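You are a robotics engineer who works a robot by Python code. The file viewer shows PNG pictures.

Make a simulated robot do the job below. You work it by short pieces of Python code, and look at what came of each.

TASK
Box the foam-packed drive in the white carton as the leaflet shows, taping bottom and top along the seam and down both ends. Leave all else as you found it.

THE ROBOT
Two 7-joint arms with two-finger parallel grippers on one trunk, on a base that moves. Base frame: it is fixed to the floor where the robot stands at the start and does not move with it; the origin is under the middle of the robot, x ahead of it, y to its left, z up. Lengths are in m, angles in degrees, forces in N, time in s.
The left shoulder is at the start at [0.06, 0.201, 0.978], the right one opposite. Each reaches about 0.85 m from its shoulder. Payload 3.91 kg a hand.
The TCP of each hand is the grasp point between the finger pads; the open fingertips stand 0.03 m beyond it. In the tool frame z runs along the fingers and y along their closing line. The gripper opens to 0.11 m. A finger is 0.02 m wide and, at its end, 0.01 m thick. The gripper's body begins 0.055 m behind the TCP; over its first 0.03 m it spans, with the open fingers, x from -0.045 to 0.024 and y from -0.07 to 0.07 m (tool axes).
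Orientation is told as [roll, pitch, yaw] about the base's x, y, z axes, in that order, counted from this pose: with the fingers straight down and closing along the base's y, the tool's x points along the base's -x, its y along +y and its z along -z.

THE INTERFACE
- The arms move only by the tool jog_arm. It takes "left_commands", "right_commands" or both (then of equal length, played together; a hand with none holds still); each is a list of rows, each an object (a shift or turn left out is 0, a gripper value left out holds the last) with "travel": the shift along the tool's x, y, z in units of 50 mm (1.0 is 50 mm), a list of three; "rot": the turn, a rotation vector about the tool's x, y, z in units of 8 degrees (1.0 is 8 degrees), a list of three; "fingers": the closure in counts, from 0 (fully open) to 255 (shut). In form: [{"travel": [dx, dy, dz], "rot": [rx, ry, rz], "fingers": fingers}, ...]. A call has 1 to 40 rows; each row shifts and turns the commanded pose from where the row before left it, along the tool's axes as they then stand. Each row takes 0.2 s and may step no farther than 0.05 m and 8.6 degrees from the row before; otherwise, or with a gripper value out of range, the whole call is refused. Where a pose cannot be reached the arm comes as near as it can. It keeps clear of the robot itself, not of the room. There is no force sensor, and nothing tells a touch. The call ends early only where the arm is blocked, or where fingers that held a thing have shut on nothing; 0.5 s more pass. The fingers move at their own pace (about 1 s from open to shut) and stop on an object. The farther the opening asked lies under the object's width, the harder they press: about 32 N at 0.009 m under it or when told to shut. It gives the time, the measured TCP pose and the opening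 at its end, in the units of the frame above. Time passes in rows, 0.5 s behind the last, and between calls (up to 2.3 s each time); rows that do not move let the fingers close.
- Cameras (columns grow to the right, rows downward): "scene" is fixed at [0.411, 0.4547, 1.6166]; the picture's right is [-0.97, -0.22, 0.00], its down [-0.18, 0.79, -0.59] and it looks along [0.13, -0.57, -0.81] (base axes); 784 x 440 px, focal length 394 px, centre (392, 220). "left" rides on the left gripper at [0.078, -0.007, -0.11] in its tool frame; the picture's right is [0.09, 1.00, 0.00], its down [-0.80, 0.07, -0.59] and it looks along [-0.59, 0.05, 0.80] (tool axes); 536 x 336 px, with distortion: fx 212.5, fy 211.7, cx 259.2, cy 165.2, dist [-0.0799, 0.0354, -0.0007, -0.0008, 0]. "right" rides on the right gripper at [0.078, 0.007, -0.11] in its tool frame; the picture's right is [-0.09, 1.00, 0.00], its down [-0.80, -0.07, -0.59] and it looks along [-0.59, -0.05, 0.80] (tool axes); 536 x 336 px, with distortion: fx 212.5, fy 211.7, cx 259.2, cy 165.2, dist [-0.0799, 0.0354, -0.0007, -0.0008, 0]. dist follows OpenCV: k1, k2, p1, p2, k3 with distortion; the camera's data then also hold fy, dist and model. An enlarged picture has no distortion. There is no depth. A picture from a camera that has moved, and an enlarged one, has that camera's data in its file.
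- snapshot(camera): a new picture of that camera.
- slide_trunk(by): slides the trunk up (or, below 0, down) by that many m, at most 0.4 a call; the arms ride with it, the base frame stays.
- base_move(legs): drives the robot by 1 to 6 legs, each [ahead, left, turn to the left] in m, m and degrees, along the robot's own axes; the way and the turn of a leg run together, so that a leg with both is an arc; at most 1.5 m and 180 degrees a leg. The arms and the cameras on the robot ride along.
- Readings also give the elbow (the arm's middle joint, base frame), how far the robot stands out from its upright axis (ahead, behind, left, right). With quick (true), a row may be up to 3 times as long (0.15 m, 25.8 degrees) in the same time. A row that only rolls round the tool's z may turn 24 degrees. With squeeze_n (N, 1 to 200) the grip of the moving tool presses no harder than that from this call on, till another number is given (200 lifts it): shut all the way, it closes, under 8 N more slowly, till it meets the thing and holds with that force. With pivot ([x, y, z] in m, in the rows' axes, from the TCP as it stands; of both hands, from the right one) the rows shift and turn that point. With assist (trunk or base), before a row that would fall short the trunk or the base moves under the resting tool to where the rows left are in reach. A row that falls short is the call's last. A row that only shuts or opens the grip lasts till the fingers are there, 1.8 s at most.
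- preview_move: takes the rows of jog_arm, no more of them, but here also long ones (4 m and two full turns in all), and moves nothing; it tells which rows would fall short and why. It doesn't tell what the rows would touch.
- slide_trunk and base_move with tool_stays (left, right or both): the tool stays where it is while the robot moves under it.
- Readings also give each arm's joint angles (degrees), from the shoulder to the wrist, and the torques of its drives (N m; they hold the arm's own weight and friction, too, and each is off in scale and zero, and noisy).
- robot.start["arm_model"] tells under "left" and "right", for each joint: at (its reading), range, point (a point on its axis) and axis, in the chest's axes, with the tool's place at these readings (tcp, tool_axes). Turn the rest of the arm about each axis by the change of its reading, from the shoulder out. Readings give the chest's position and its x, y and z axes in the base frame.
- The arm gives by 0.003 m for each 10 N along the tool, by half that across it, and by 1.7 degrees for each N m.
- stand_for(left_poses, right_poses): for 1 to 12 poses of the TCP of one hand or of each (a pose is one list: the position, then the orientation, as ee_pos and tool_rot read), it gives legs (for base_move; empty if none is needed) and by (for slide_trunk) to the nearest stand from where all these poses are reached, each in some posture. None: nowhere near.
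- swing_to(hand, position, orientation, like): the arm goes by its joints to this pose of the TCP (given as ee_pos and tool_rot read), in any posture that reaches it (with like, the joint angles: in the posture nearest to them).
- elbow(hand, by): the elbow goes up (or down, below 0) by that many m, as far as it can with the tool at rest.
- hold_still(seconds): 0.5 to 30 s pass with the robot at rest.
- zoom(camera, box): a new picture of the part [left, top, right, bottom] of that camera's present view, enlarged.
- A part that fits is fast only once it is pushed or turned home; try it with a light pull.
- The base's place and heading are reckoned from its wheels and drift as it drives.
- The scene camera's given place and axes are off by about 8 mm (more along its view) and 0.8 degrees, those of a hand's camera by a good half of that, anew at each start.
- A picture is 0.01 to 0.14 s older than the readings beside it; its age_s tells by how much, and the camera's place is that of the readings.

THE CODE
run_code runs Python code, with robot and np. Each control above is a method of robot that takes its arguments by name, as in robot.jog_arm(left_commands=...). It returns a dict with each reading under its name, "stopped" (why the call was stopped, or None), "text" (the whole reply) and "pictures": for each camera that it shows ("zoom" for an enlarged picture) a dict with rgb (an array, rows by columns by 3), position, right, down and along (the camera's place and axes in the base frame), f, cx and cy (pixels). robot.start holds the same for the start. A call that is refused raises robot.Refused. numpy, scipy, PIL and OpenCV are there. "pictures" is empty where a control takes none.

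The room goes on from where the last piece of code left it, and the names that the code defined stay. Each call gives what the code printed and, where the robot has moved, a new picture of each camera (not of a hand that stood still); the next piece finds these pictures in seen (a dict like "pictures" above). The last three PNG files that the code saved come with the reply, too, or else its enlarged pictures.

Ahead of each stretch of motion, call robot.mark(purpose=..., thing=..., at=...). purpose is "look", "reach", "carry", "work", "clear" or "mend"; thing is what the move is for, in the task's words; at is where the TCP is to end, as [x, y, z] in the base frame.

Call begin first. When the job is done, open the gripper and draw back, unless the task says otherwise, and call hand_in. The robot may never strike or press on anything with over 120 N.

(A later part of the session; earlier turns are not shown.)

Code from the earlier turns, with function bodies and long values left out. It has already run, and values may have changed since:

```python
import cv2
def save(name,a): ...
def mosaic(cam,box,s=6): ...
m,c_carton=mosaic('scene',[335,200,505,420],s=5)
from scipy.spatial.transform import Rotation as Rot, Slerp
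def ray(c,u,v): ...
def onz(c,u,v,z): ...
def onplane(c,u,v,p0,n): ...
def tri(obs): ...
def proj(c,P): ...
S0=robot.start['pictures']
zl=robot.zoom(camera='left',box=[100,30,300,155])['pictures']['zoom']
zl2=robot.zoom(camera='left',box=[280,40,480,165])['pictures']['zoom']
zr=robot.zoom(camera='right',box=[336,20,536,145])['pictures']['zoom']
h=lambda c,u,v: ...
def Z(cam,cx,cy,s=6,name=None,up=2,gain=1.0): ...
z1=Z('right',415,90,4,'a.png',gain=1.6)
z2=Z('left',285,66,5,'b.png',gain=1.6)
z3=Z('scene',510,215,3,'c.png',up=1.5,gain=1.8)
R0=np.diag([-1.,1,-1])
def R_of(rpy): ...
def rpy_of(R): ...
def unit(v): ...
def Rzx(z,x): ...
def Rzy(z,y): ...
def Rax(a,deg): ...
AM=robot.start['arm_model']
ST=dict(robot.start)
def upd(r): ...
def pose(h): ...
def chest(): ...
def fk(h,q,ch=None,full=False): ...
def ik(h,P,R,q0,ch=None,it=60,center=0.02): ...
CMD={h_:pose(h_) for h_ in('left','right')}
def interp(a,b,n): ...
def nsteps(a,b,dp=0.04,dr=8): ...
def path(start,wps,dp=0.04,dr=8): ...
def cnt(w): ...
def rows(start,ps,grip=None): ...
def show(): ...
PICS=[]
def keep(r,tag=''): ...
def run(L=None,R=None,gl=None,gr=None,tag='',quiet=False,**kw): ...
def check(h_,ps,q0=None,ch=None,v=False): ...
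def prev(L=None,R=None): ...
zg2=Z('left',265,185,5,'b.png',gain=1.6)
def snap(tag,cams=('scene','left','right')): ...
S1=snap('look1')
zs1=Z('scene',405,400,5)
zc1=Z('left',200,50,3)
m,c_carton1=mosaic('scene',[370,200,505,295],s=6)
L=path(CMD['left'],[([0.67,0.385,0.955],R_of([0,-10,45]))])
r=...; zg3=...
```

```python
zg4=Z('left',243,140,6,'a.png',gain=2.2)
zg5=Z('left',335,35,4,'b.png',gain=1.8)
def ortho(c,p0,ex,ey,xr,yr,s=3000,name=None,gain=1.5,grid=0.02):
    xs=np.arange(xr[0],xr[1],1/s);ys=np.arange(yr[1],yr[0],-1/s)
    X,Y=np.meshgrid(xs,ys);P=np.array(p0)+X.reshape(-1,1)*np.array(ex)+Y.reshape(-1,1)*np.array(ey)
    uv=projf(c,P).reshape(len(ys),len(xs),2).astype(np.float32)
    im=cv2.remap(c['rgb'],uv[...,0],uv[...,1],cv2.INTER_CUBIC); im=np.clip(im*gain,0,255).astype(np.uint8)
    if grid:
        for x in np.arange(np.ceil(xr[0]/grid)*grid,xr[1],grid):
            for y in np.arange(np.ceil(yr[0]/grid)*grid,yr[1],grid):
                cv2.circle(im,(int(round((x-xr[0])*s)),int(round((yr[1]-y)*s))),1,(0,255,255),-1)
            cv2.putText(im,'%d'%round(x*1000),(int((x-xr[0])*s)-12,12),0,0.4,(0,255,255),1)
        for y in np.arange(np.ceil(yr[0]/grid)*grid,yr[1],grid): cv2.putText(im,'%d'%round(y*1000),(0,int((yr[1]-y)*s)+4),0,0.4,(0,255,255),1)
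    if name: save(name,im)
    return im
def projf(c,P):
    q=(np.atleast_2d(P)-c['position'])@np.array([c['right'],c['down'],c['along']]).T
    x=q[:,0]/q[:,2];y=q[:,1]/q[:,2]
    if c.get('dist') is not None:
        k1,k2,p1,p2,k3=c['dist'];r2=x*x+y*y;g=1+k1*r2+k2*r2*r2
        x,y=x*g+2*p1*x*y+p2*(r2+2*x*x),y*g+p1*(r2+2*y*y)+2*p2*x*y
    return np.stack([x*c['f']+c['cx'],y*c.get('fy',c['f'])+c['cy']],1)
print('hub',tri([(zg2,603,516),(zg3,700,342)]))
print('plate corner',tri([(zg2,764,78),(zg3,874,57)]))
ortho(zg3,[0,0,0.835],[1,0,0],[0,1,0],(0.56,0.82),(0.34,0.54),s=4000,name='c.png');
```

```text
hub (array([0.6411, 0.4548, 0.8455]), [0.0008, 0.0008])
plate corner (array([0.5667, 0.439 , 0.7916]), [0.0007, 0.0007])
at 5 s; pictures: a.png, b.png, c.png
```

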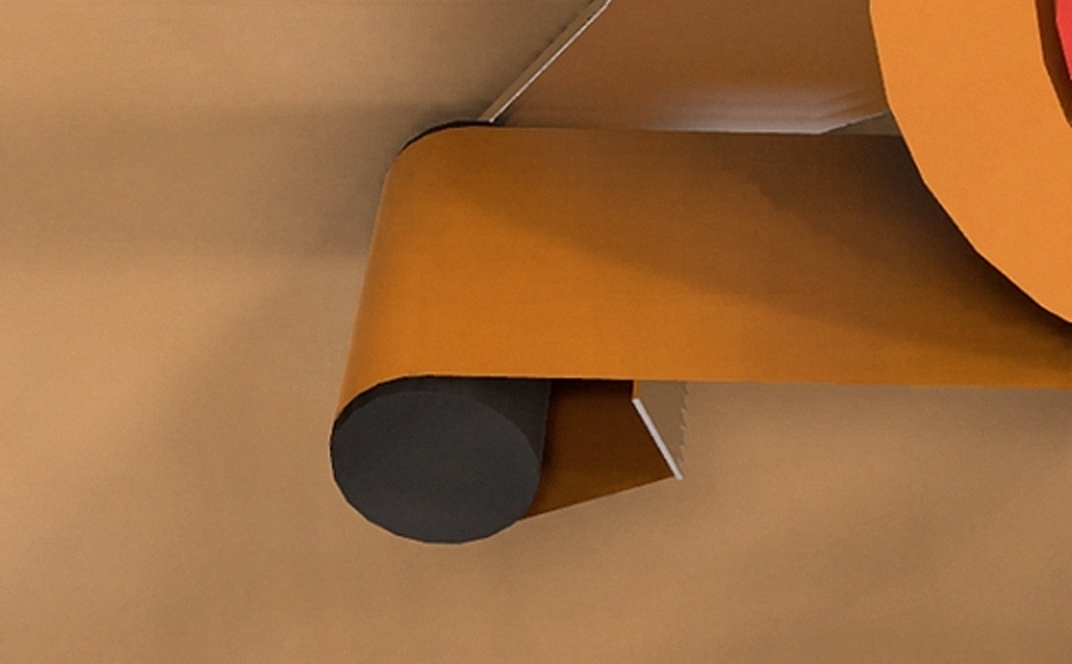

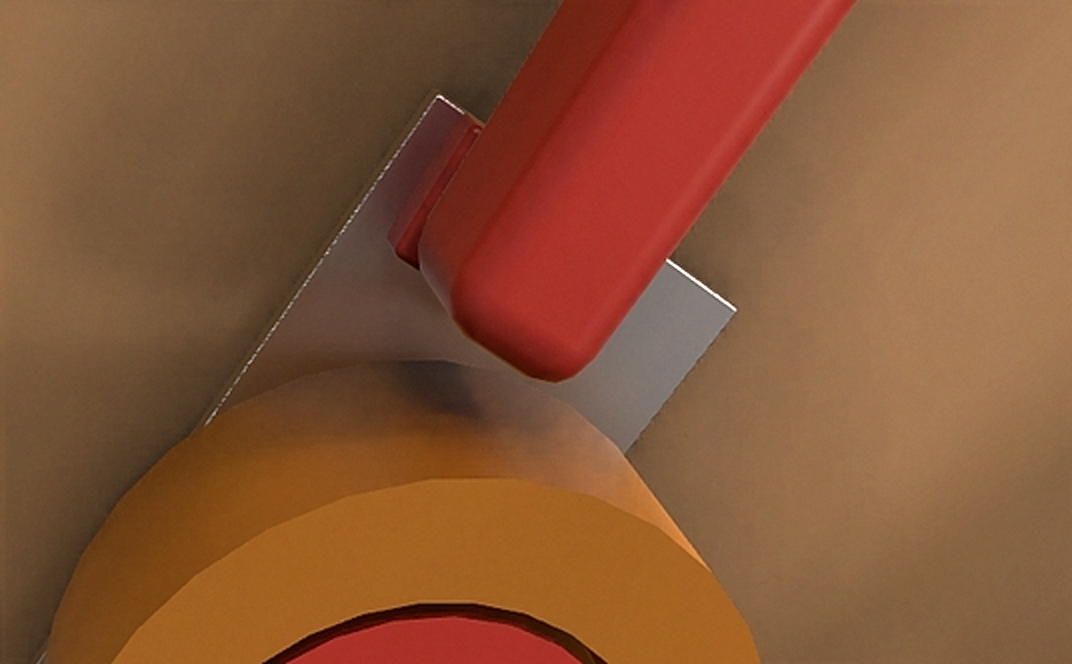

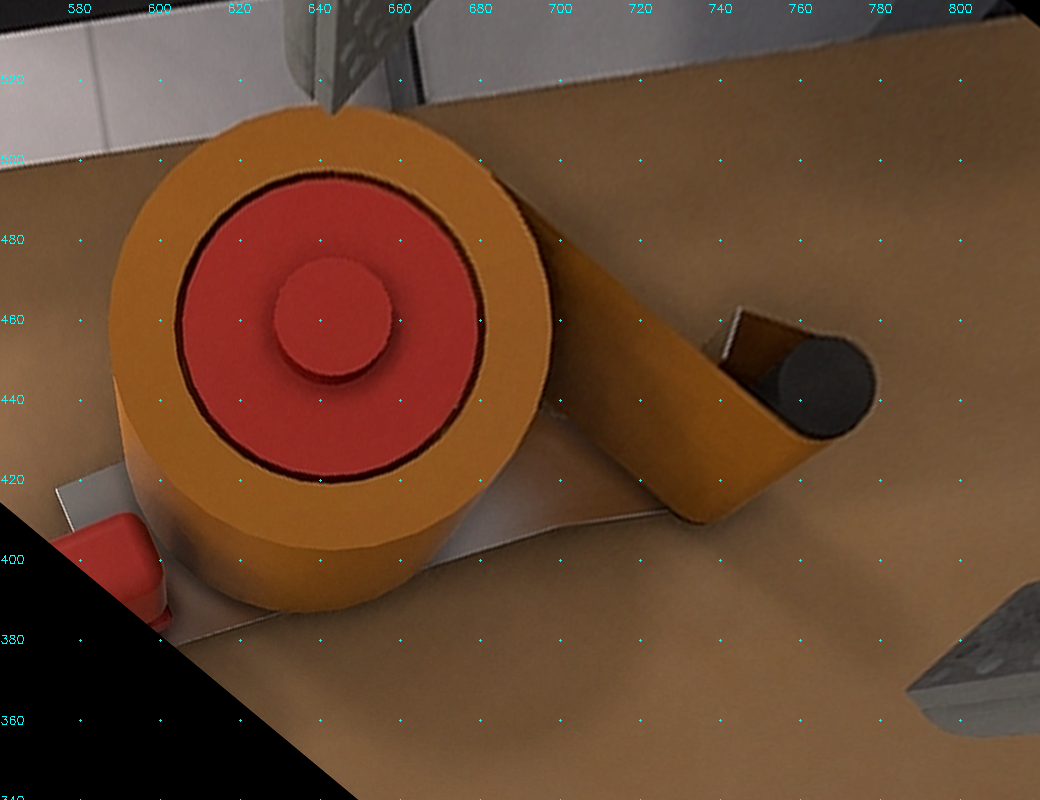

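```python
zfl=Z('left',259,150,2.5,None,up=3,gain=1.6); zfr=Z('right',259,150,2.5,None,up=3)
save('a.png',np.clip(np.vstack([zfl['rgb'][200:700],zfr['rgb'][200:700]])*1.7,0,255).astype(np.uint8))
save('b.png',zc1['rgb']); save('c.png',c_carton1['rgb'])
```

```text
at 5 s; pictures: a.png, b.png, c.png
```

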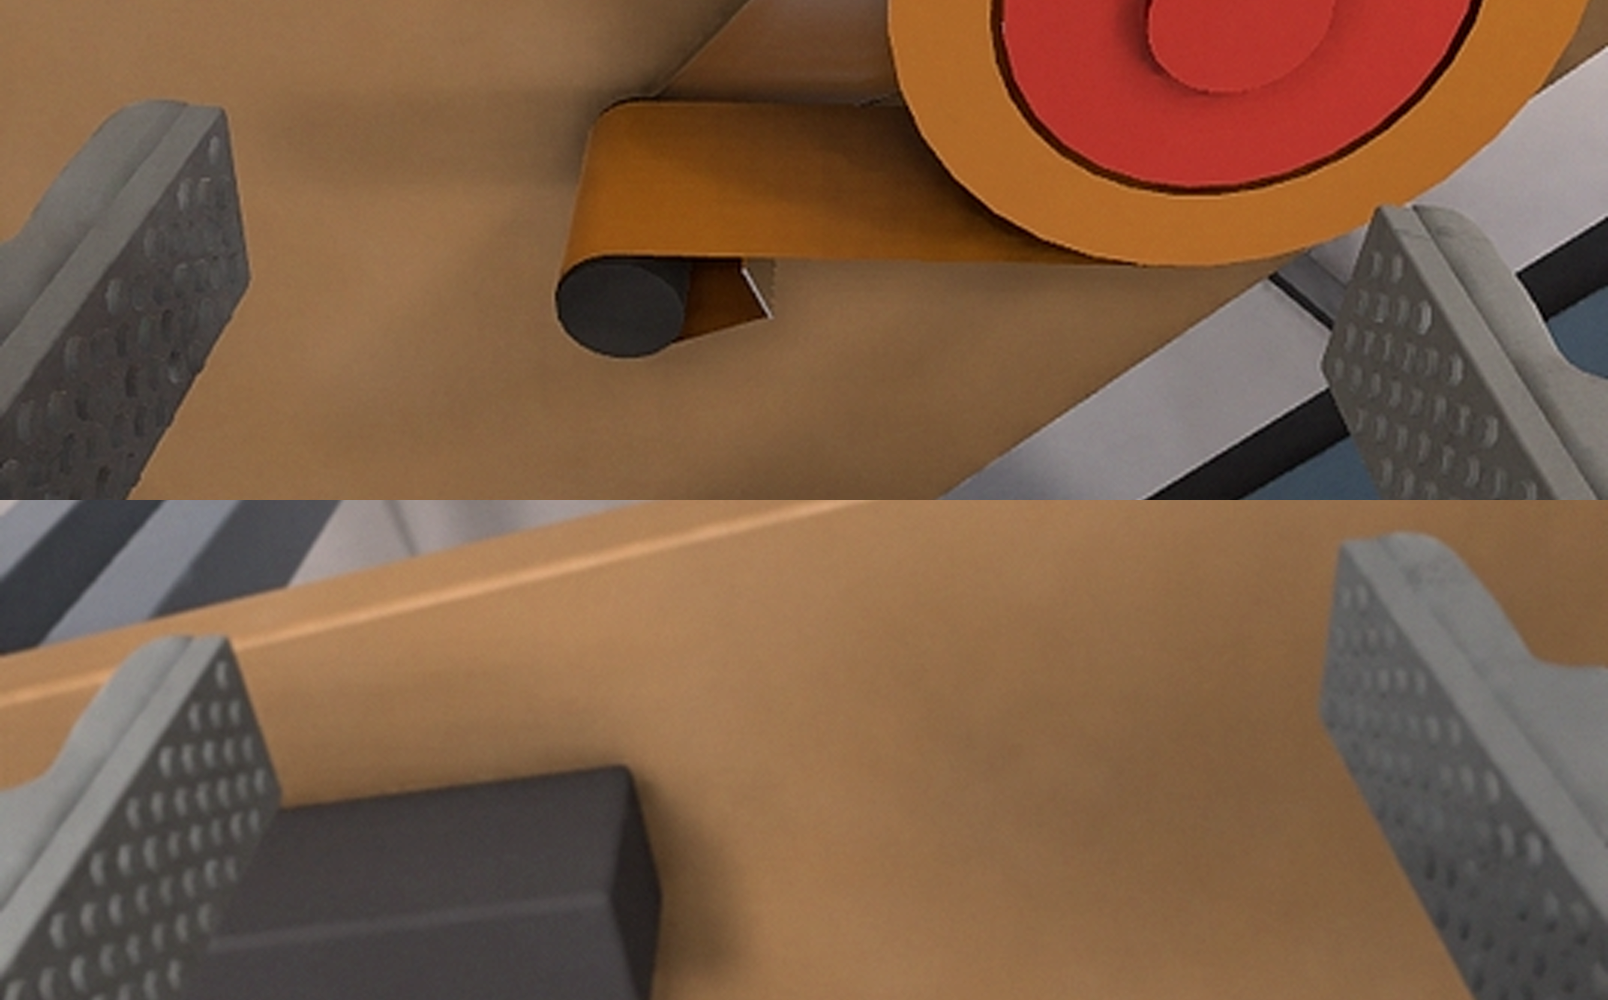

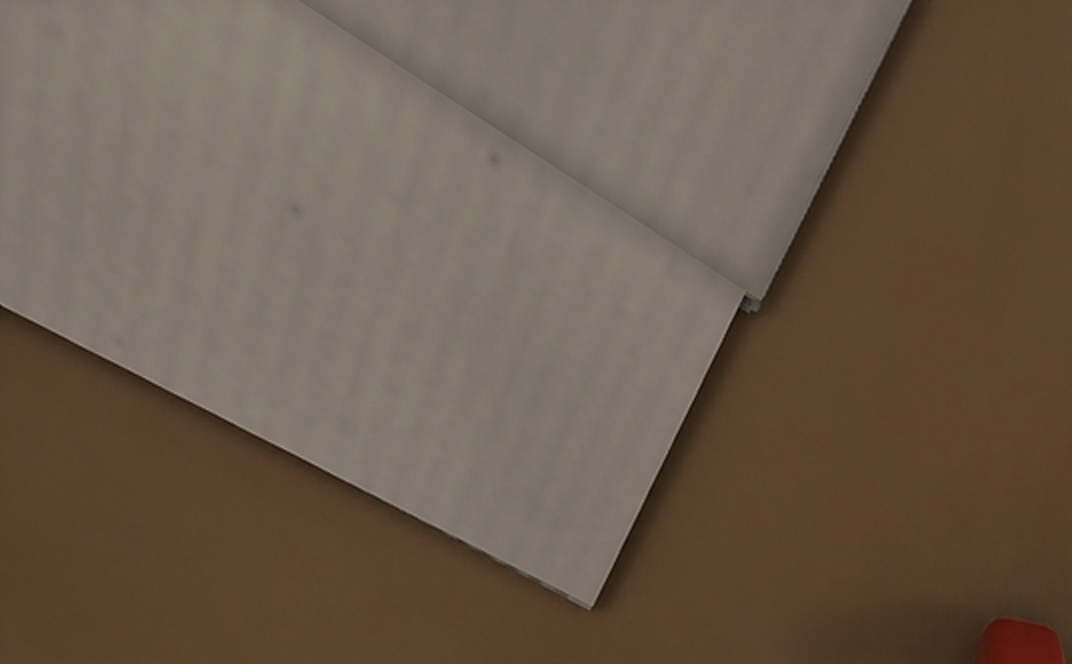

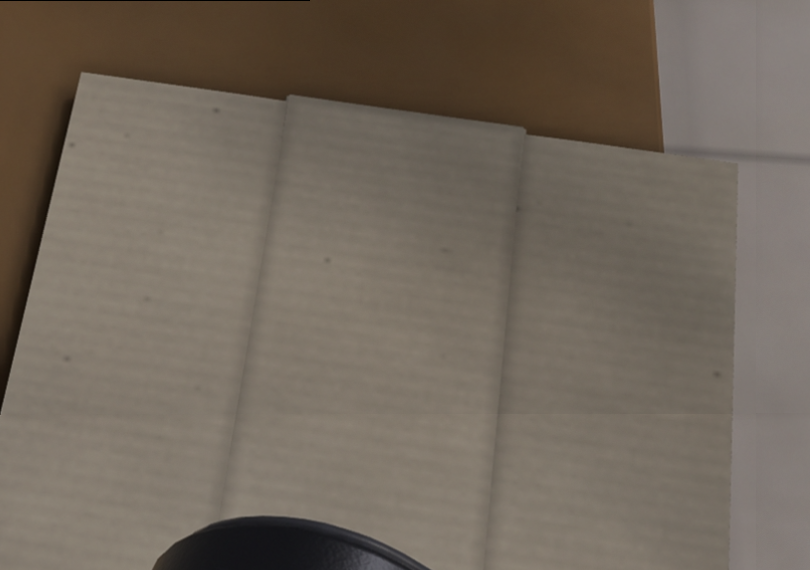

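```python
def tipsw(p,R,w):
    return {n:p+R@np.array([sx*0.01,sy*w/2,0.03]) for n,(sx,sy) in dict(pm=(1,-1),mm=(-1,-1),pp=(1,1),mp=(-1,1)).items()}
def draw(c,pts,name=None,gain=1.5,lines=None,col=(255,0,0)):
    im=np.clip(c['rgb']*gain,0,255).astype(np.uint8).copy()
    if pts is not None and len(pts):
        for u,v in projf(c,np.array(pts)): cv2.circle(im,(int(round(u)),int(round(v))),2,col,-1)
    for a,b in lines or []:
        q=projf(c,np.linspace(a,b,12)); cv2.polylines(im,[np.int32(np.round(q*16))],False,(0,255,0),1,cv2.LINE_AA,4)
    if name: save(name,im)
    return im
zsr=Z('scene',512,115,6)
draw(zsr,list(tipsw(*pose('right'),0.11).values()),'a.png',2)
st1=PICS[-2]['st']; print([p['tag'] for p in PICS])
draw(zs1,list(tipsw(np.array(st1['left_ee_pos']),R_of(st1['left_tool_rot']),0.11).values()),'b.png',2)
draw(z3,list(tipsw(np.array(robot.start['left_ee_pos']),R_of(robot.start['left_tool_rot']),0.11).values()),'c.png',2)
for h_,z_ in(('left',zfl),('right',zfr)):
    print({k:projf(z_,v)[0].round() for k,v in tipsw(*pose(h_),0.11).items()})
```

```text
['start', 'look1', 'look2']
{'pm': array([243., 262.]), 'mm': array([268., 439.]), 'pp': array([1343.,  352.]), 'mp': array([1289.,  517.])}
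{'pm': array([259., 388.]), 'mm': array([314., 549.]), 'pp': array([1356.,  299.]), 'mp': array([1332.,  473.])}
at 5 s; pictures: a.png, b.png, c.png
```

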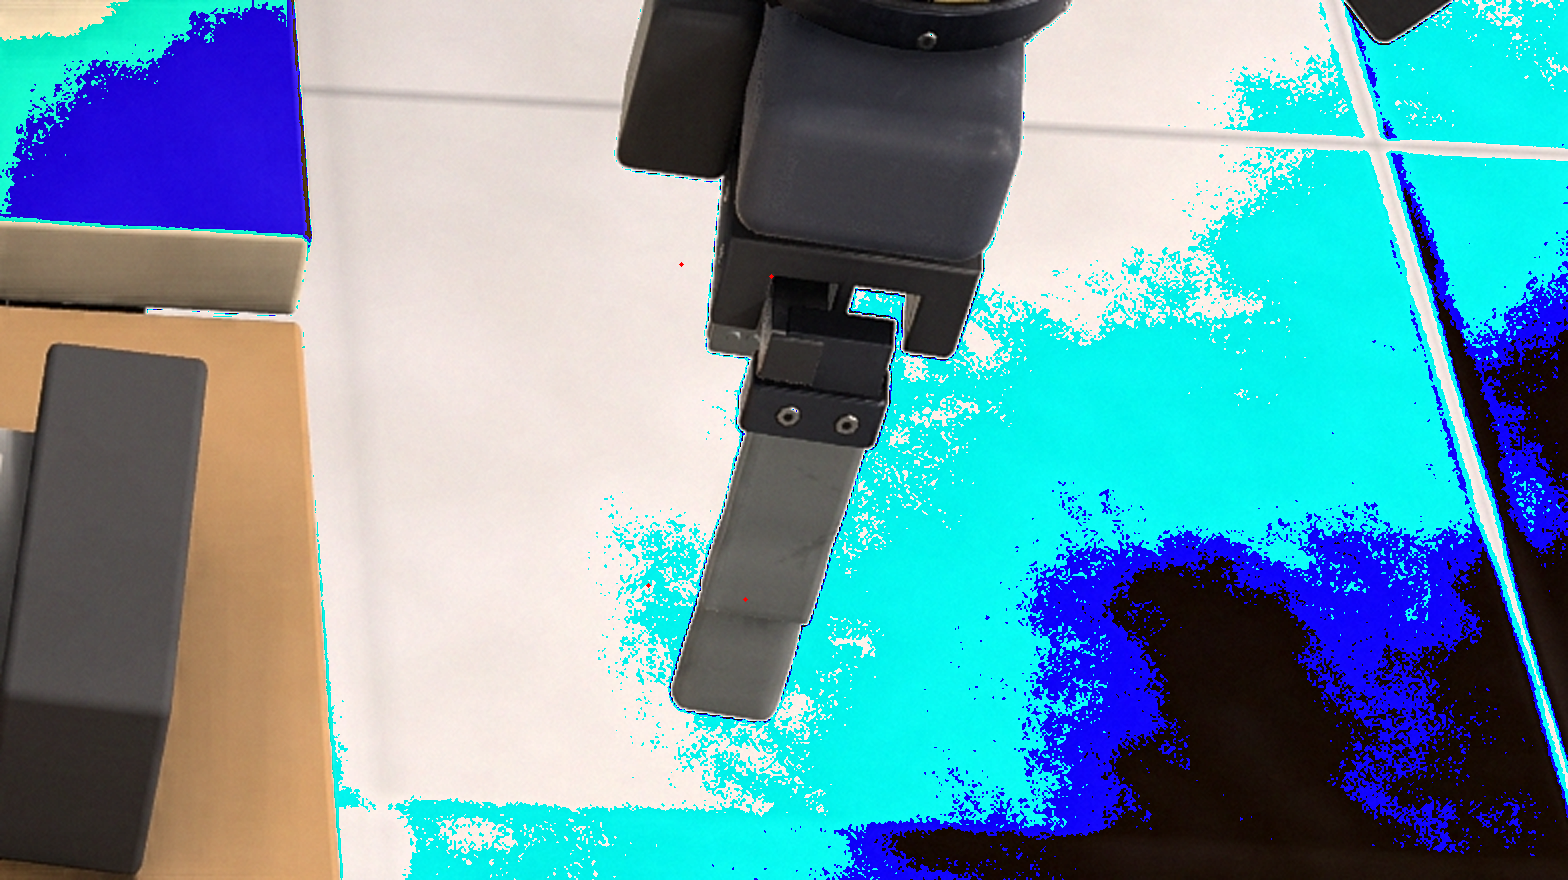

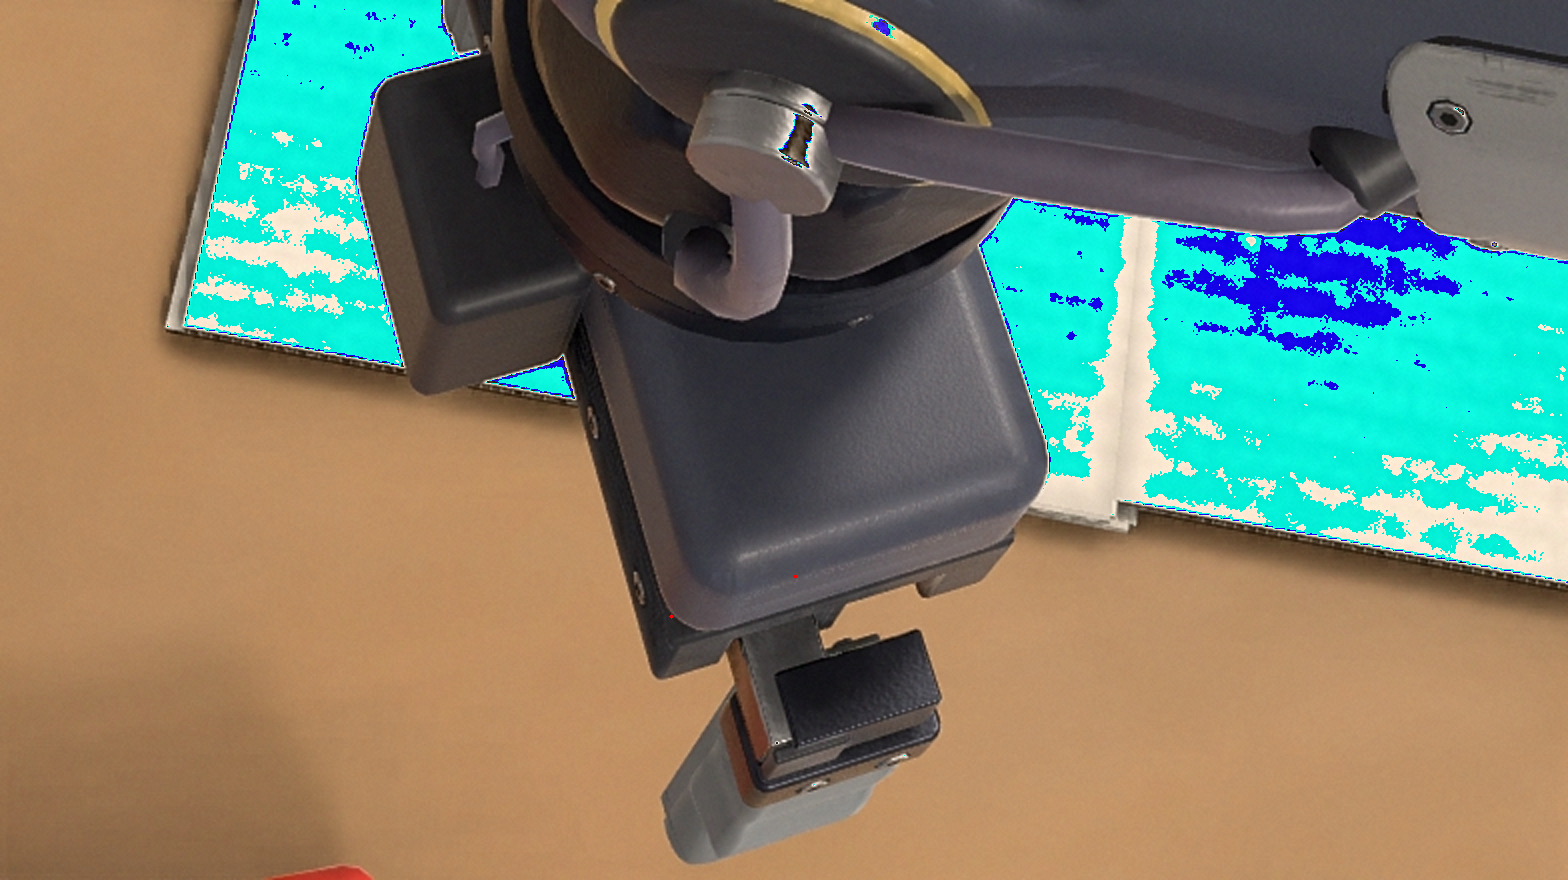

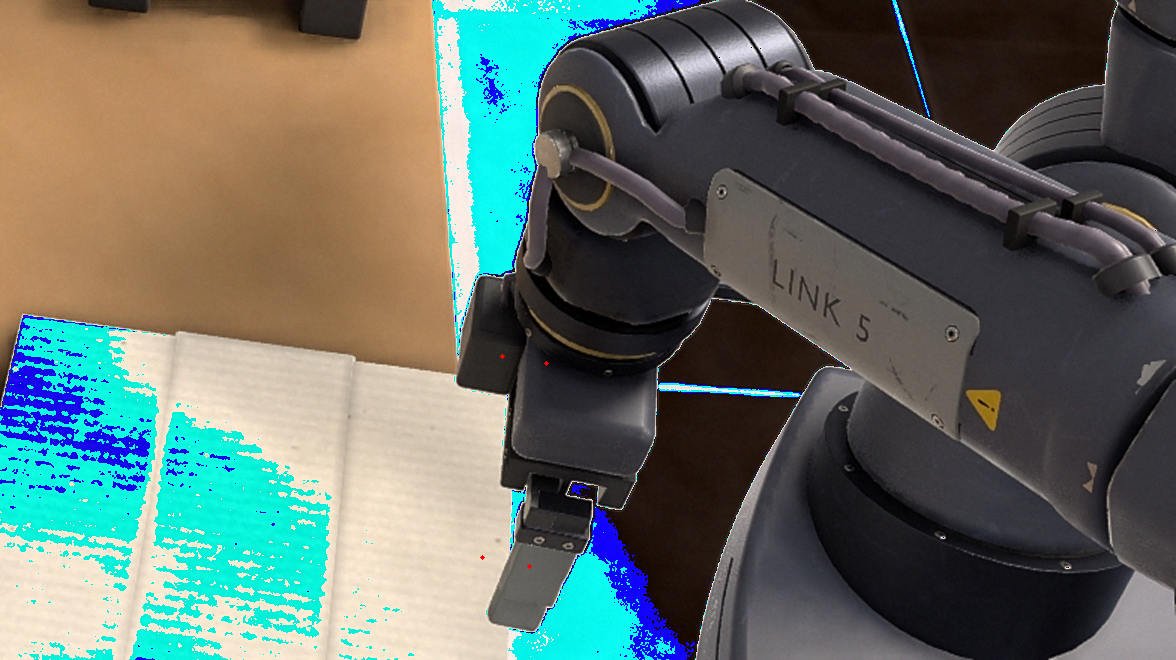

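```python
from scipy.optimize import least_squares
CAL={k:np.zeros(6) for k in('scene','left','right')}
def corr(c,cam=None,cal=None):
    cam=cam or c['cam']; x=(cal or CAL)[cam]
    Rc=np.array([c['right'],c['down'],c['along']]).T; d=dict(c)
    d['position']=np.array(c['position'])+Rc@x[:3]; R2=Rc@Rot.from_rotvec(x[3:]).as_matrix()
    d['right'],d['down'],d['along']=R2.T; return d
OBS=[];KN={}
def ob(n,cam,c,u,v,s=0.0015): OBS.append((n,cam,{k:v_ for k,v_ in c.items() if k!='rgb'},u,v,s))
for h_,z_,uv in(('left',zfl,dict(pm=(223,308),mm=(251,483),pp=(1378,405),mp=(1321,570))),('right',zfr,dict(pm=(229,337),mm=(283,503),pp=(1340,242),mp=(1319,417)))):
    for k,v in tipsw(*pose(h_),0.11).items():
        KN[h_+k]=v; ob(h_+k,h_,z_,*uv[k],0.004)
p,R=pose('right');KN['rf']=p+R@[0,0.064,0.029];ob('rf','scene',zsr,724,716)
KN['lf']=np.array(robot.start['left_ee_pos'])+R0@[0,0.064,0.029];ob('lf','scene',z3,513,628)
ob('nr','left',*h(zl,116,168));ob('nr','right',z1,617,56);ob('nr','scene',c_carton1,738,163)
ob('s1','left',*h(zl,553,209));ob('s1','right',*h(zr,941,143));ob('s1','scene',c_carton1,717,374)
ob('cr','left',*h(zl,222,505));ob('cr','right',z1,457,546);ob('cr','scene',c_carton1,526,128)
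ob('s4','right',z1,677,524);ob('s4','scene',c_carton1,518,208)
ob('sn','left',z2,845,339);ob('sn','scene',c_carton,778,604)
ob('sn2','left',z2,886,373);ob('sn2','scene',c_carton,769,617)
ob('sni','left',*h(zl2,141,477));ob('sni','scene',c_carton,571,573)
ob('nl','left',*h(zl2,897,183));ob('nl','scene',c_carton,756,1052)
ob('s2','left',*h(zl2,518,393));ob('s2','scene',c_carton,618,822)
ob('s3','left',*h(zl2,216,573));ob('s3','scene',c_carton,492,624)
ob('s5','left',zc1,494,158);ob('s5','scene',c_carton,289,816)
ob('s6','left',zc1,295,209);ob('s6','scene',c_carton,229,720)
ob('fl','left',zc1,594,604);ob('fl','scene',zs1,186,325)
ob('hub','left',zg2,603,516);ob('hub','left',zg3,700,342)
ob('pc','left',zg2,764,78);ob('pc','left',zg5,736,311)
ob('pc2','left',zg2,489,30);ob('pc2','left',zg5,439,96)
def BA(v=True):
    names=sorted({o[0] for o in OBS}-set(KN)); X0=[tri([(corr(o[2],o[1]),o[3],o[4]) for o in OBS if o[0]==n])[0] for n in names]
    loc=[]
    for n,cam,c,u,v_,s in OBS:
        o,d=ray(c,u,v_);Rc=np.array([c['right'],c['down'],c['along']]).T;loc.append((o,Rc,np.linalg.solve(Rc,d)))
    sg=np.r_[[.005,.005,.01],[.009]*3,[.003]*3,[.005]*3,[.003]*3,[.005]*3]
    def res(x):
        cal=dict(scene=x[:6],left=x[6:12],right=x[12:18]);RR={k:Rot.from_rotvec(cal[k][3:]).as_matrix() for k in cal}
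        P=dict(zip(names,x[18:].reshape(-1,3)));P.update(KN);out=[x[:18]/sg]
        for (n,cam,c,u,v_,s),(o,Rc,d) in zip(OBS,loc):
            w=P[n]-o-Rc@cal[cam][:3]; out.append((w/np.linalg.norm(w)-Rc@RR[cam]@d)/s)
        return np.concatenate(out)
    sol=least_squares(res,np.r_[CAL['scene'],CAL['left'],CAL['right'],np.ravel(X0)],loss='soft_l1',f_scale=2,x_scale=0.01)
    x=sol.x;CAL.update(scene=x[:6],left=x[6:12],right=x[12:18])
    P=dict(zip(names,x[18:].reshape(-1,3)))
    if v:
        for k in CAL: print(k,CAL[k][:3],np.degrees(CAL[k][3:]))
        print([(o[0],o[1][0],round(float(e),1)) for o,e in zip(OBS,np.linalg.norm(sol.fun[18:].reshape(-1,3),axis=1)) if e>1])
    return P
PT=BA()
for k,v in PT.items(): print(k,v)
```

```text
scene [-0.0016 -0.0081  0.0118] [ 0.6843  0.0309 -0.3571]
left [ 0.0003 -0.0055  0.0071] [ 0.0657 -0.3911 -0.1993]
right [0.002  0.0051 0.002 ] [ 0.0335  0.1029 -0.1052]
[('rightmp', 'r', 1.2), ('cr', 's', 1.0)]
cr [ 0.3839 -0.1867  0.7914]
fl [0.5501 0.2617 0.7801]
hub [0.6432 0.4537 0.8362]
nl [0.2727 0.2455 0.7848]
nr [ 0.2945 -0.1894  0.7917]
pc [0.5692 0.4384 0.7816]
pc2 [0.5906 0.3872 0.7821]
s1 [ 0.2942 -0.0832  0.7919]
s2 [0.335  0.1722 0.787 ]
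s3 [0.3998 0.1016 0.7899]
s4 [ 0.3824 -0.1447  0.792 ]
s5 [0.4676 0.1987 0.7803]
s6 [0.5012 0.1668 0.7831]
sn [0.2793 0.0644 0.7907]
sn2 [0.2829 0.071  0.7906]
sni [0.3693 0.0707 0.7898]
at 5 s; pictures: none, as the robot has not moved
```

```python
_Z=Z
def Z(cam,cx,cy,s=6,name=None,up=2,gain=1.4):
    z=_Z(cam,cx,cy,s,name,up if cam!='scene' else min(up,1.5),float(gain)); c=corr(z); c['raw']={k:v for k,v in z.items() if k!='rgb'}; return c
_draw=draw
def draw(c,pts,name=None,gain=1.4,lines=None,col=(255,0,0)): return _draw(c,pts,name,float(gain),lines,col)
zb=Z('scene',660,350,2.5,'a.png',gain=2)
sc=corr(S0['scene'],'scene')
for u,v in [(755,398),(783,385),(770,438)]: print(onz(sc,u,v,0),onz(sc,u,v,0.3),onz(sc,u,v,0.8))
TZ=0.781
for u,v in [(471.5,104),(480.5,222),(494.5,435),(97,435),(262,88),(278,278.5),(208,255),(350,160)]: print('table',onz(sc,u,v,TZ))
l0=corr(zl,'left');l2=corr(zl2,'left')
print(onz(l0,0,146,TZ),onz(l0,75,141,TZ),onz(l2,535,48,TZ),onz(l2,250,69,TZ))
```

```text
[-0.8648 -0.2209  0.    ] [-0.6265 -0.0975  0.3   ] [-0.2293  0.1081  0.8   ]
[-0.9863 -0.2982  0.    ] [-0.7253 -0.1604  0.3   ] [-0.2905  0.0692  0.8   ]
[-0.8762 -0.0845  0.    ] [-0.6357  0.0135  0.3   ] [-0.235   0.1768  0.8   ]
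table [ 0.4042 -0.6972  0.781 ]
table [ 0.3262 -0.2076  0.781 ]
table [0.2521 0.2838 0.781 ]
table [0.9747 0.454  0.781 ]
table [ 1.1275 -0.615   0.781 ]
table [0.7765 0.0702 0.781 ]
table [0.9698 0.0493 0.781 ]
table [ 0.7255 -0.3472  0.781 ]
[ 0.3308 -0.2367  0.781 ] [ 0.3245 -0.1953  0.781 ] [0.2507 0.2786 0.781 ] [0.2723 0.1428 0.781 ]
at 5 s; pictures: a.png
```

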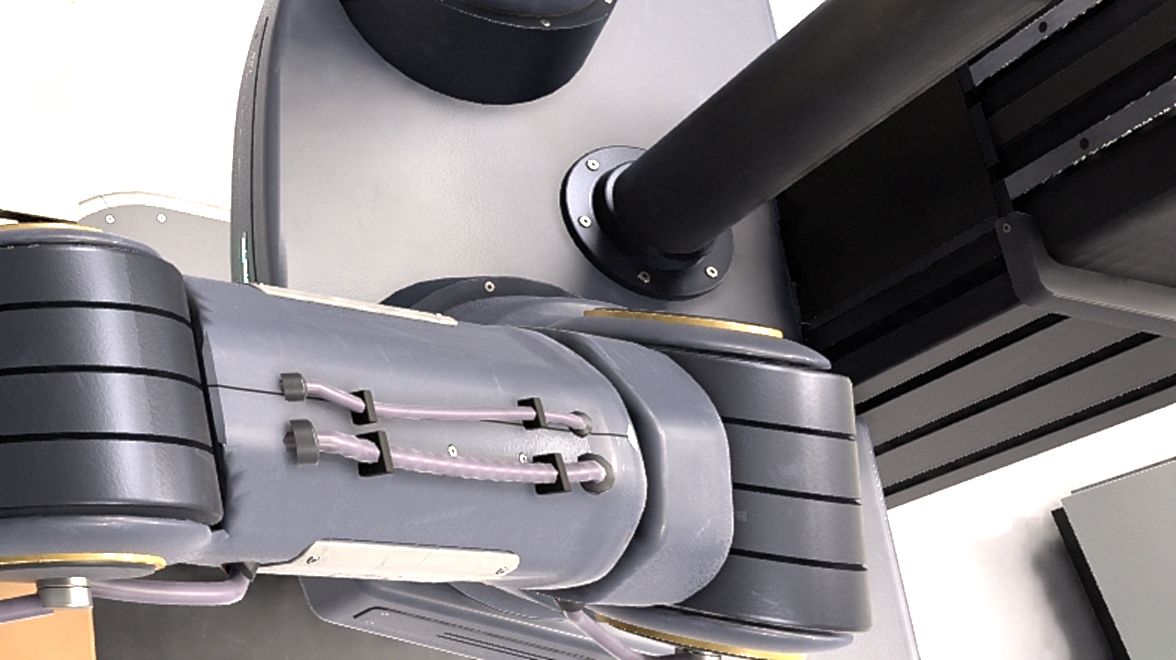

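```python
ez=np.array([0,0,1.]);ex=np.array([1.,0,0]);ey=np.array([0,1.,0])
def az(a): return np.array([np.cos(np.radians(a)),np.sin(np.radians(a)),0])
ea=az(3.43);ew=az(93.43)
CL,CW=0.2605,0.1815
A0=np.array([0.2945,-0.1894,0.786])-0.003*ew
F0=np.stack([ea,ew,ez],1)
def grips(Bn,F,th,gr=0.06,gl=0.06,ins=0.012,yw=25):
    # Bn: point on the near edge at bottom crease B ; F carton frame
    a,w,n=F.T; t=np.radians(th)
    A=Bn+CW*(-np.cos(t)*w+np.sin(t)*n)
    c,s=np.cos(np.radians(yw)),np.sin(np.radians(yw))
    return (Bn+(CL-gl)*w+ins*a,Rzx(c*a-s*w,w)),(A+gr*w+ins*a,Rzx(c*a+s*w,-w))
B0=A0+CW*ew
def CH(x,y=0,z=0.979,hd=0): return np.array([x,y,z]),Rax(ez,hd)
for bx in(-0.25,-0.3,-0.35):
    ch=CH(bx); sh=np.array([bx,0,0])
    l,r_=grips(B0,F0,0,ins=-0.06)
    Lp=path((CMD['left'][0]+sh,CMD['left'][1]),[l]); Rp=path((CMD['right'][0]+sh,CMD['right'][1]),[r_])
    for th in range(0,91,10):
        l,r_=grips(B0-0.07*ea*th/90,F0,th);Rp.append(r_)
    Lp.append(l)
    cl=check('left',Lp,ch=ch);cr=check('right',Rp,ch=ch);print(bx,cl,cr,sep='\n')
    print(fk('left',cl[3],ch,True)[2][[3,5]],fk('right',cr[3],ch,True)[2][[3,5]])
    Lp=[];Rp=[]
    for s in np.linspace(0,1,13):
        l,r_=grips((B0-0.07*ea)*(1-s)+np.array([0.20,-0.08,1.09])*s,Rax(ew,90*s)@F0,90);Lp.append(l);Rp.append(r_)
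    print(check('left',Lp,cl[3],ch),check('right',Rp,cr[3],ch),sep='\n')
```

```text
-0.25
(np.float64(0.0294), np.float64(8.2), array([ 77.,  21.,  63.,  22., 109.,   2., 109.]), array([ -23.,   92.,  -51.,  127.,   -3., -113.,  -59.]))
(np.float64(0.0663), np.float64(19.5), array([34.,  2., 54.,  4.,  2., 39., 87.]), array([  23.,   74.,   65.,  132., -162.,   76.,   10.]))
[[0.12   0.0741 1.0137]
 [0.018  0.2608 0.7854]] [[ 0.1081 -0.3518  1.0238]
 [ 0.0304 -0.0543  0.9704]]
(np.float64(0.0142), np.float64(4.0), array([52., 38., 52., 14., 24.,  2., 86.]), array([ -68.,   42.,  -92.,   87., -133.,  -94.,   72.]))
(np.float64(0.0597), np.float64(17.3), array([109.,  51.,  81.,   5.,   2.,   7., 102.]), array([-16.,  67.,  42.,   7., -35., 108., -70.]))
-0.3
(np.float64(0.0), np.float64(0.0), array([ 79.,  31.,  64.,  29., 110.,   5.,  97.]), array([ -13.,   78.,  -41.,  119.,  -19., -107.,  -75.]))
(np.float64(0.0635), np.float64(19.6), array([43.,  2., 50.,  9.,  2., 50., 93.]), array([  30.,   91.,   77.,  123., -162.,   65.,  -11.]))
[[0.0811 0.1565 1.071 ]
 [0.0192 0.2624 0.7841]] [[ 0.0517 -0.3574  0.9163]
 [ 0.0311 -0.0504  0.9685]]
(np.float64(0.0), np.float64(0.0), array([65., 47., 60., 23., 33., 12., 86.]), array([ -56.,   45.,  -84.,   77., -130.,  -96.,   74.]))
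(np.float64(0.207), np.float64(37.6), array([99., 35., 71.,  2.,  2.,  2., 79.]), array([-30.,  83.,  45.,   4., -48., 113., -93.]))
-0.35
(np.float64(0.0), np.float64(0.0), array([ 81.,  30.,  64.,  37., 111.,  15., 100.]), array([-14.,  77., -41., 110., -18., -98., -72.]))
(np.float64(0.0514), np.float64(17.4), array([51.,  2., 48., 14.,  2., 54., 90.]), array([  31.,  101.,   86.,  113., -162.,   56.,  -25.]))
[[0.0285 0.1535 1.0783]
 [0.0227 0.2587 0.7846]] [[-0.0065 -0.3391  0.8606]
 [ 0.0351 -0.0497  0.9697]]
(np.float64(0.0), np.float64(0.0), array([75., 45., 66., 33., 37., 16., 94.]), array([ -46.,   49.,  -78.,   64., -127.,  -99.,   77.]))
(np.float64(0.3281), np.float64(63.1), array([93., 21., 64.,  2.,  2.,  2., 60.]), array([ -36.,   90.,   48.,    4.,  -54.,  113., -112.]))
at 5 s; pictures: none, as the robot has not moved
```

```python
def rv(a,t):
    a=np.array(a,float);K=np.array([[0,-a[2],a[1]],[a[2],0,-a[0]],[-a[1],a[0],0]]);t=np.asarray(t,float)[...,None,None]
    return np.eye(3)+np.sin(t)*K+(1-np.cos(t))*(K@K)
def sp1(a,u,v):
    up=u-(u@a)[...,None]*a;vp=v-(v@a)[...,None]*a
    return np.arctan2(np.cross(up,vp)@a,(up*vp).sum(-1))
def dec3(R,a1,a2,a3,sg):
    v=R@a3;c=a1@a2;n=np.cross(a1,a2)
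    al=(c*(a2@a3)-v@a1)/(c*c-1);be=(c*(v@a1)-a2@a3)/(c*c-1)
    g=sg*np.sqrt(np.clip((1-al**2-be**2-2*al*be*c)/(n@n),0,None))
    z=al[:,None]*a1+be[:,None]*a2+g[:,None]*n
    t2=sp1(a2,np.broadcast_to(a3,z.shape),z);t1=sp1(a1,z,v)
    M=np.swapaxes(rv(a1,t1)@rv(a2,t2),1,2)@R
    return np.stack([t1,t2,sp1(a3,np.broadcast_to(a2,z.shape),M@a2)],1)
SW=np.radians(np.arange(-150,151,4.))
def ikall(h_,P,R,ch=None):
    m=AM[h_];cp,cR=ch if ch is not None else chest();ax=[unit(a) for a in m['axis']];pt=np.array(m['point'])
    S,E,W=pt[1],pt[3],pt[5];Rt=np.array(m['tool_axes']).T
    P=cR.T@(P-cp);Rr=cR.T@R@Rt.T;Wt=P-Rr@(np.array(m['tcp'])-W);d=np.linalg.norm(Wt-S)
    l1,l2=np.linalg.norm(E-S),np.linalg.norm(W-E)
    c=(d*d-l1*l1-l2*l2)/(2*l1*l2)
    if abs(c)>1: return np.zeros((0,7)),np.zeros((0,3)),cR@Wt+cp
    t4=np.arccos(c)-np.arccos(unit(E-S)@unit(W-E))
    W1=E+rv(ax[3],t4)@(W-E);u=unit(W1-S);e=unit((E-S)-u*((E-S)@u));B=np.stack([u,e,np.cross(u,e)],1)
    ut=unit(Wt-S);et=unit(ez-ut*ut[2]);Bt=np.stack([ut,et,np.cross(ut,et)],1)
    R3=rv(ut,SW)@Bt@B.T;El=(S+R3@(E-S))@cR.T+cp
    Rw=np.swapaxes(R3@rv(ax[3],t4),1,2)@Rr;Q=[]
    for s1 in(1,-1):
        a=dec3(R3,*ax[:3],s1)
        for s2 in(1,-1): Q.append(np.c_[a,np.full(len(SW),t4),dec3(Rw,*ax[4:],s2)])
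    Q=(np.degrees(np.vstack(Q))+m['at']+180)%360-180;El=np.tile(El,(4,1));rg=np.array(m['range'])
    ok=((Q>rg[:,0])&(Q<rg[:,1])).all(1)
    return Q[ok],El[ok],cR@Wt+cp
def margin(h_,Q):
    rg=np.array(AM[h_]['range']);return np.minimum(Q-rg[:,0],rg[:,1]-Q)
def dp(h_,ps,ch=None,q0=None,cost=None,step=30):
    prevc=None;hist=[]
    for i,(P,R) in enumerate(ps):
        Q,El,W=ikall(h_,P,R,ch)
        if len(Q)==0: return None,('unreach',i)
        c=(np.clip(1-margin(h_,Q)/35,0,None)**2).sum(1)*3
        if cost is not None: c=c+cost(i,El,W)
        if prevc is None:
            if q0 is not None: c=c+(((Q-q0)/step)**2).sum(1)
            bp=None
        else:
            D=(((Q[:,None]-hist[-1][0][None])/step)**2).sum(2)+prevc[None];bp=D.argmin(1);c=c+D.min(1)
        hist.append((Q,El,bp));prevc=c
    k=prevc.argmin();tot=prevc[k];Qs=[];Es=[]
    for Q,El,bp in hist[::-1]:
        Qs.append(Q[k]);Es.append(El[k])
        if bp is not None:k=bp[k]
    Qs=np.array(Qs[::-1]);return Qs,dict(cost=round(tot,1),margin=margin(h_,Qs).min(0).round(),jump=np.abs(np.diff(Qs,axis=0)).max().round() if len(Qs)>1 else 0,E=np.array(Es[::-1]))
def rep(x):
    Q,i=x
    return i if Q is None else (i['cost'],i['margin'],i['jump'],Q[0].round(),Q[-1].round())
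Q,El,W=ikall('right',*pose('right'));print(len(Q),fk('right',Q[5])[0],fk('right',Q[-5])[0])
for bx,cz in((-0.27,0.979),(-0.32,0.979),(-0.32,1.08)):
  for yw in (15,25):
    ch=CH(bx,z=cz);Lp=[];Rp=[grips(B0,F0,0,ins=-0.06,yw=yw)[1]]
    for th in range(0,91,10):
        l,r_=grips(B0-0.07*ea*th/90,F0,th,yw=yw);Rp.append(r_)
    Lp.append(grips(B0-0.07*ea,F0,0,ins=-0.06,yw=yw)[0])
    for s in np.linspace(0,1,13):
        l,r_=grips((B0-0.07*ea)*(1-s)+np.array([0.42+bx,-0.13,1.09])*s,Rax(ew,90*s)@F0,90,yw=yw);Lp.append(l);Rp.append(r_)
    print(bx,cz,yw);print(rep(dp('left',Lp,ch)));print(rep(dp('right',Rp,ch)))
```

```text
126 [ 0.3064 -0.4122  0.9841] [ 0.3066 -0.4123  0.9841]
-0.27 0.979 15
(np.float64(16.1), array([ 66.,  43.,  96.,  13., 113.,  22.,  29.]), np.float64(19.0), array([  49.,   75.,   15.,  136.,  -51.,  -93., -143.]), array([-50.,  16., -29.,  89.,   3.,  77., -66.]))
(np.float64(9.4), array([ 67.,  49., 100.,  24., 128.,  15.,  50.]), np.float64(18.0), array([  23.,   69.,    8.,  122.,  -36.,  -88., -122.]), array([-28.,  53., -32.,  33.,  21., 100., -83.]))
-0.27 0.979 25
(np.float64(11.7), array([ 77.,  48., 118.,  15., 103.,  34.,  37.]), np.float64(27.0), array([  52.,   70.,   14.,  133.,  -61.,  -81., -135.]), array([-16.,  12.,   7.,  93.,   3.,  72., -64.]))
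(np.float64(7.7), array([ 88.,  52., 128.,  24., 118.,  20.,  61.]), np.float64(18.0), array([  19.,   66.,   -1.,  120.,  -46.,  -85., -111.]), array([-17.,  48.,  -5.,  37.,   9.,  95., -79.]))
-0.32 0.979 15
(np.float64(10.5), array([ 57.,  48.,  88.,  19., 123.,  23.,  40.]), np.float64(19.0), array([  38.,   70.,   13.,  129.,  -41.,  -92., -132.]), array([-64.,  20., -48.,  89.,  10.,  78., -72.]))
(np.float64(6.8), array([ 70.,  48., 106.,  31., 138.,  16.,  70.]), np.float64(16.0), array([   4.,   68.,   -9.,  114.,  -26.,  -89., -102.]), array([-24.,  52., -18.,  33.,  10.,  99., -80.]))
-0.32 0.979 25
(np.float64(7.3), array([ 87.,  52., 120.,  21., 111.,  35.,  46.]), np.float64(21.0), array([  42.,   66.,   13.,  127.,  -53.,  -80., -126.]), array([-16.,  12.,   7.,  93.,   3.,  72., -64.]))
(np.float64(5.5), array([ 98.,  50., 135.,  34., 119.,  20.,  57.]), np.float64(16.0), array([  17.,   65.,   -1.,  111.,  -45.,  -78., -105.]), array([-18.,  49., -10.,  37.,  12.,  95., -80.]))
-0.32 1.08 15
(np.float64(8.0), array([ 83.,  31., 119.,  21., 112.,  27.,  39.]), np.float64(17.0), array([  46.,   87.,   12.,  113.,  -52.,  -88., -133.]), array([-39.,  20., -20., 103.,   2.,  59., -68.]))
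(np.float64(5.0), array([ 83.,  33., 117.,  38., 126.,  29.,  59.]), np.float64(15.0), array([  21.,   84.,    2.,  100.,  -38.,  -86., -113.]), array([-23.,  51., -18.,  53.,   9.,  80., -84.]))
-0.32 1.08 25
(np.float64(6.6), array([ 85.,  35., 120.,  23., 104.,  32.,  47.]), np.float64(18.0), array([  44.,   83.,    7.,  111.,  -60.,  -83., -125.]), array([  4.,  18.,  25., 106.,  -4.,  55., -64.]))
(np.float64(4.4), array([106.,  34., 136.,  38., 114.,  35.,  60.]), np.float64(15.0), array([  23.,   82.,    0.,   97.,  -50.,  -80., -107.]), array([-13.,  48.,  -3.,  55.,   8.,  77., -84.]))
at 5 s; pictures: none, as the robot has not moved
```

```python
def sync():
    for h_ in CMD: CMD[h_]=pose(h_)
def jpath(h_,q1,n=10):
    q0=np.array(ST[h_+'_joint angles']);return np.array([fk(h_,q0+(q1-q0)*s)[0] for s in np.linspace(0,1,n)])
def swing(h_,p,R,like=None):
    a=dict(hand=h_,position=[float(x) for x in p],orientation=[float(x) for x in rpy_of(R)])
    if like is not None:a['like']=[float(x) for x in like]
    r=upd(robot.swing_to(**a));CMD[h_]=(np.array(p,float),R);return r
l,r_=grips(B0,F0,0,ins=-0.10)
preR=(r_[0]+0.05*ez-0.04*ew,r_[1])
robot.mark(purpose='reach',thing='white carton',at=list(map(float,preR[0])))
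r=upd(robot.base_move(legs=[[-0.30,0,0]]));sync();show()
Q,i=dp('right',[preR,grips(B0,F0,0)[1]],q0=np.array([17,65,-1,111,-45,-78,-105]));print(Q.round(),jpath('right',Q[0]))
if not r['stopped']:
    swing('right',*preR,Q[0]);show()
```

```text
left [0.3727 0.3899 0.9577] [-0.3, -9.8, 45.5] w 0.1098 err [0. 0. 0.] [0. 0. 0.]
   q [5.0, 56.9, -16.2, 26.2, -10.9, 84.6, 31.2] tau [-6.15, -17.36, -0.03, -6.19, 0.0, -0.13, 0.0]
right [ 0.0123 -0.4108  0.9846] [-0.1, 0.1, 0.3] w 0.11 err [0. 0. 0.] [0. 0. 0.]
   q [21.0, -5.1, -5.6, 107.3, -19.6, 69.7, -21.1] tau [-0.91, -5.88, 1.26, -5.49, 0.02, -0.02, 0.02]
t 7.2 base [-0.297, -0.0012, 0.5] chest [-0.294, 0.0002, 0.9778] stopped None
[[  23.   53.   -3.  126.  -52.  -82. -105.]
 [  18.   66.    4.  103.  -45.  -70. -103.]] [[ 0.0119 -0.409   0.9844]
 [ 0.0624 -0.4198  0.9436]
 [ 0.1098 -0.4189  0.9067]
 [ 0.1521 -0.4048  0.8741]
 [ 0.1869 -0.3779  0.8471]
 [ 0.2115 -0.3403  0.8269]
 [ 0.2244 -0.296   0.8151]
 [ 0.2249 -0.2503  0.8129]
 [ 0.2139 -0.2093  0.8204]
 [ 0.1937 -0.1785  0.836 ]]
left [0.3732 0.39   0.9576] [-0.3, -9.8, 45.5] w 0.1098 err [ 0.0005  0.0001 -0.0001] [0. 0. 0.]
   q [4.9, 56.7, -16.2, 26.6, -10.9, 84.4, 31.2] tau [-6.21, -17.64, 0.1, -5.74, 0.02, -0.1, -0.02]
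right [ 0.1939 -0.1774  0.8351] [-90.0, -0.1, 118.2] w 0.11 err [ 0.0002  0.001  -0.0009] [ 0.09  0.05 -0.23]
   q [23.7, 52.8, -2.4, 126.5, -51.9, -81.9, -106.0] tau [-3.06, -12.28, 1.6, 0.52, -0.25, -1.65, -0.01]
t 11.9 base [-0.2969, -0.0012, 0.5] chest [-0.2942, -0.0003, 0.9783] stopped None
at 12 s; pictures: scene, right, left
```

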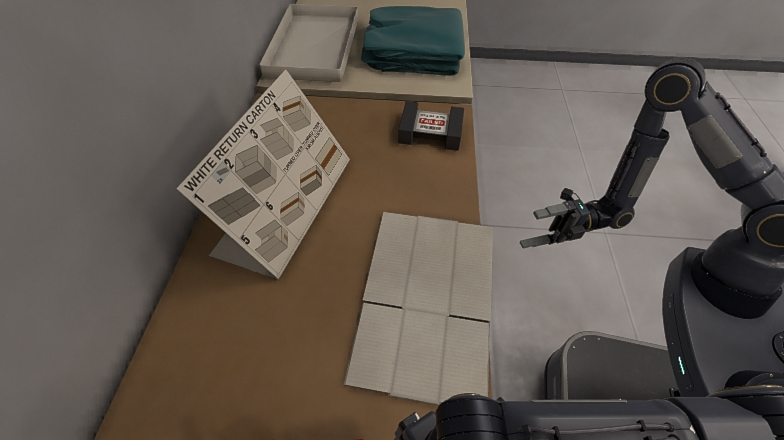

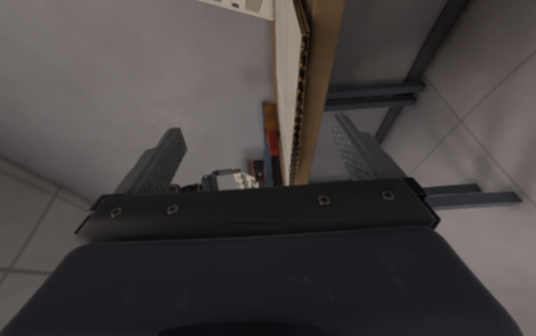

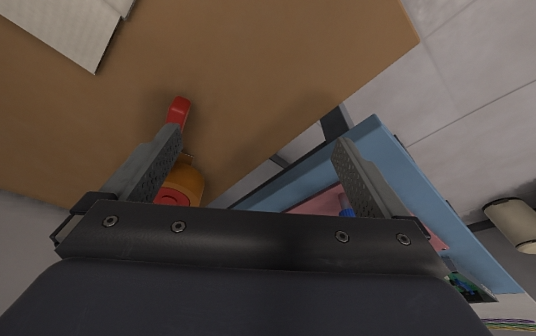

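```python
S3=snap('back'); zc3=Z('left',90,55,3)
l,r_=grips(B0-0.07*ea,F0,0,ins=-0.06)
preL=(l[0]+0.05*ez+0.03*ew,l[1])
Q,i=dp('left',[preL,grips(B0-0.07*ea,F0,0)[0]],q0=np.array([42,66,13,127,-53,-80,-126]));print(Q.round(),jpath('left',Q[0]))
z4=Z('right',305,50,3.3,'a.png',gain=1.6);z5=Z('right',305,135,3.3,'b.png',gain=1.6); z6=Z('scene',530,225,6,'c.png')
```

```text
[[  45.   54.   11.  135.  -57.  -80. -121.]
 [  39.   65.   15.  119.  -50.  -75. -120.]] [[0.3721 0.391  0.9575]
 [0.3781 0.4295 0.8861]
 [0.3723 0.4511 0.8203]
 [0.3576 0.4524 0.7637]
 [0.3357 0.4326 0.7202]
 [0.3073 0.3938 0.695 ]
 [0.2729 0.3423 0.6928]
 [0.233  0.2871 0.7168]
 [0.1885 0.2398 0.7664]
 [0.1403 0.2111 0.836 ]]
at 12 s; pictures: a.png, b.png, c.png
```

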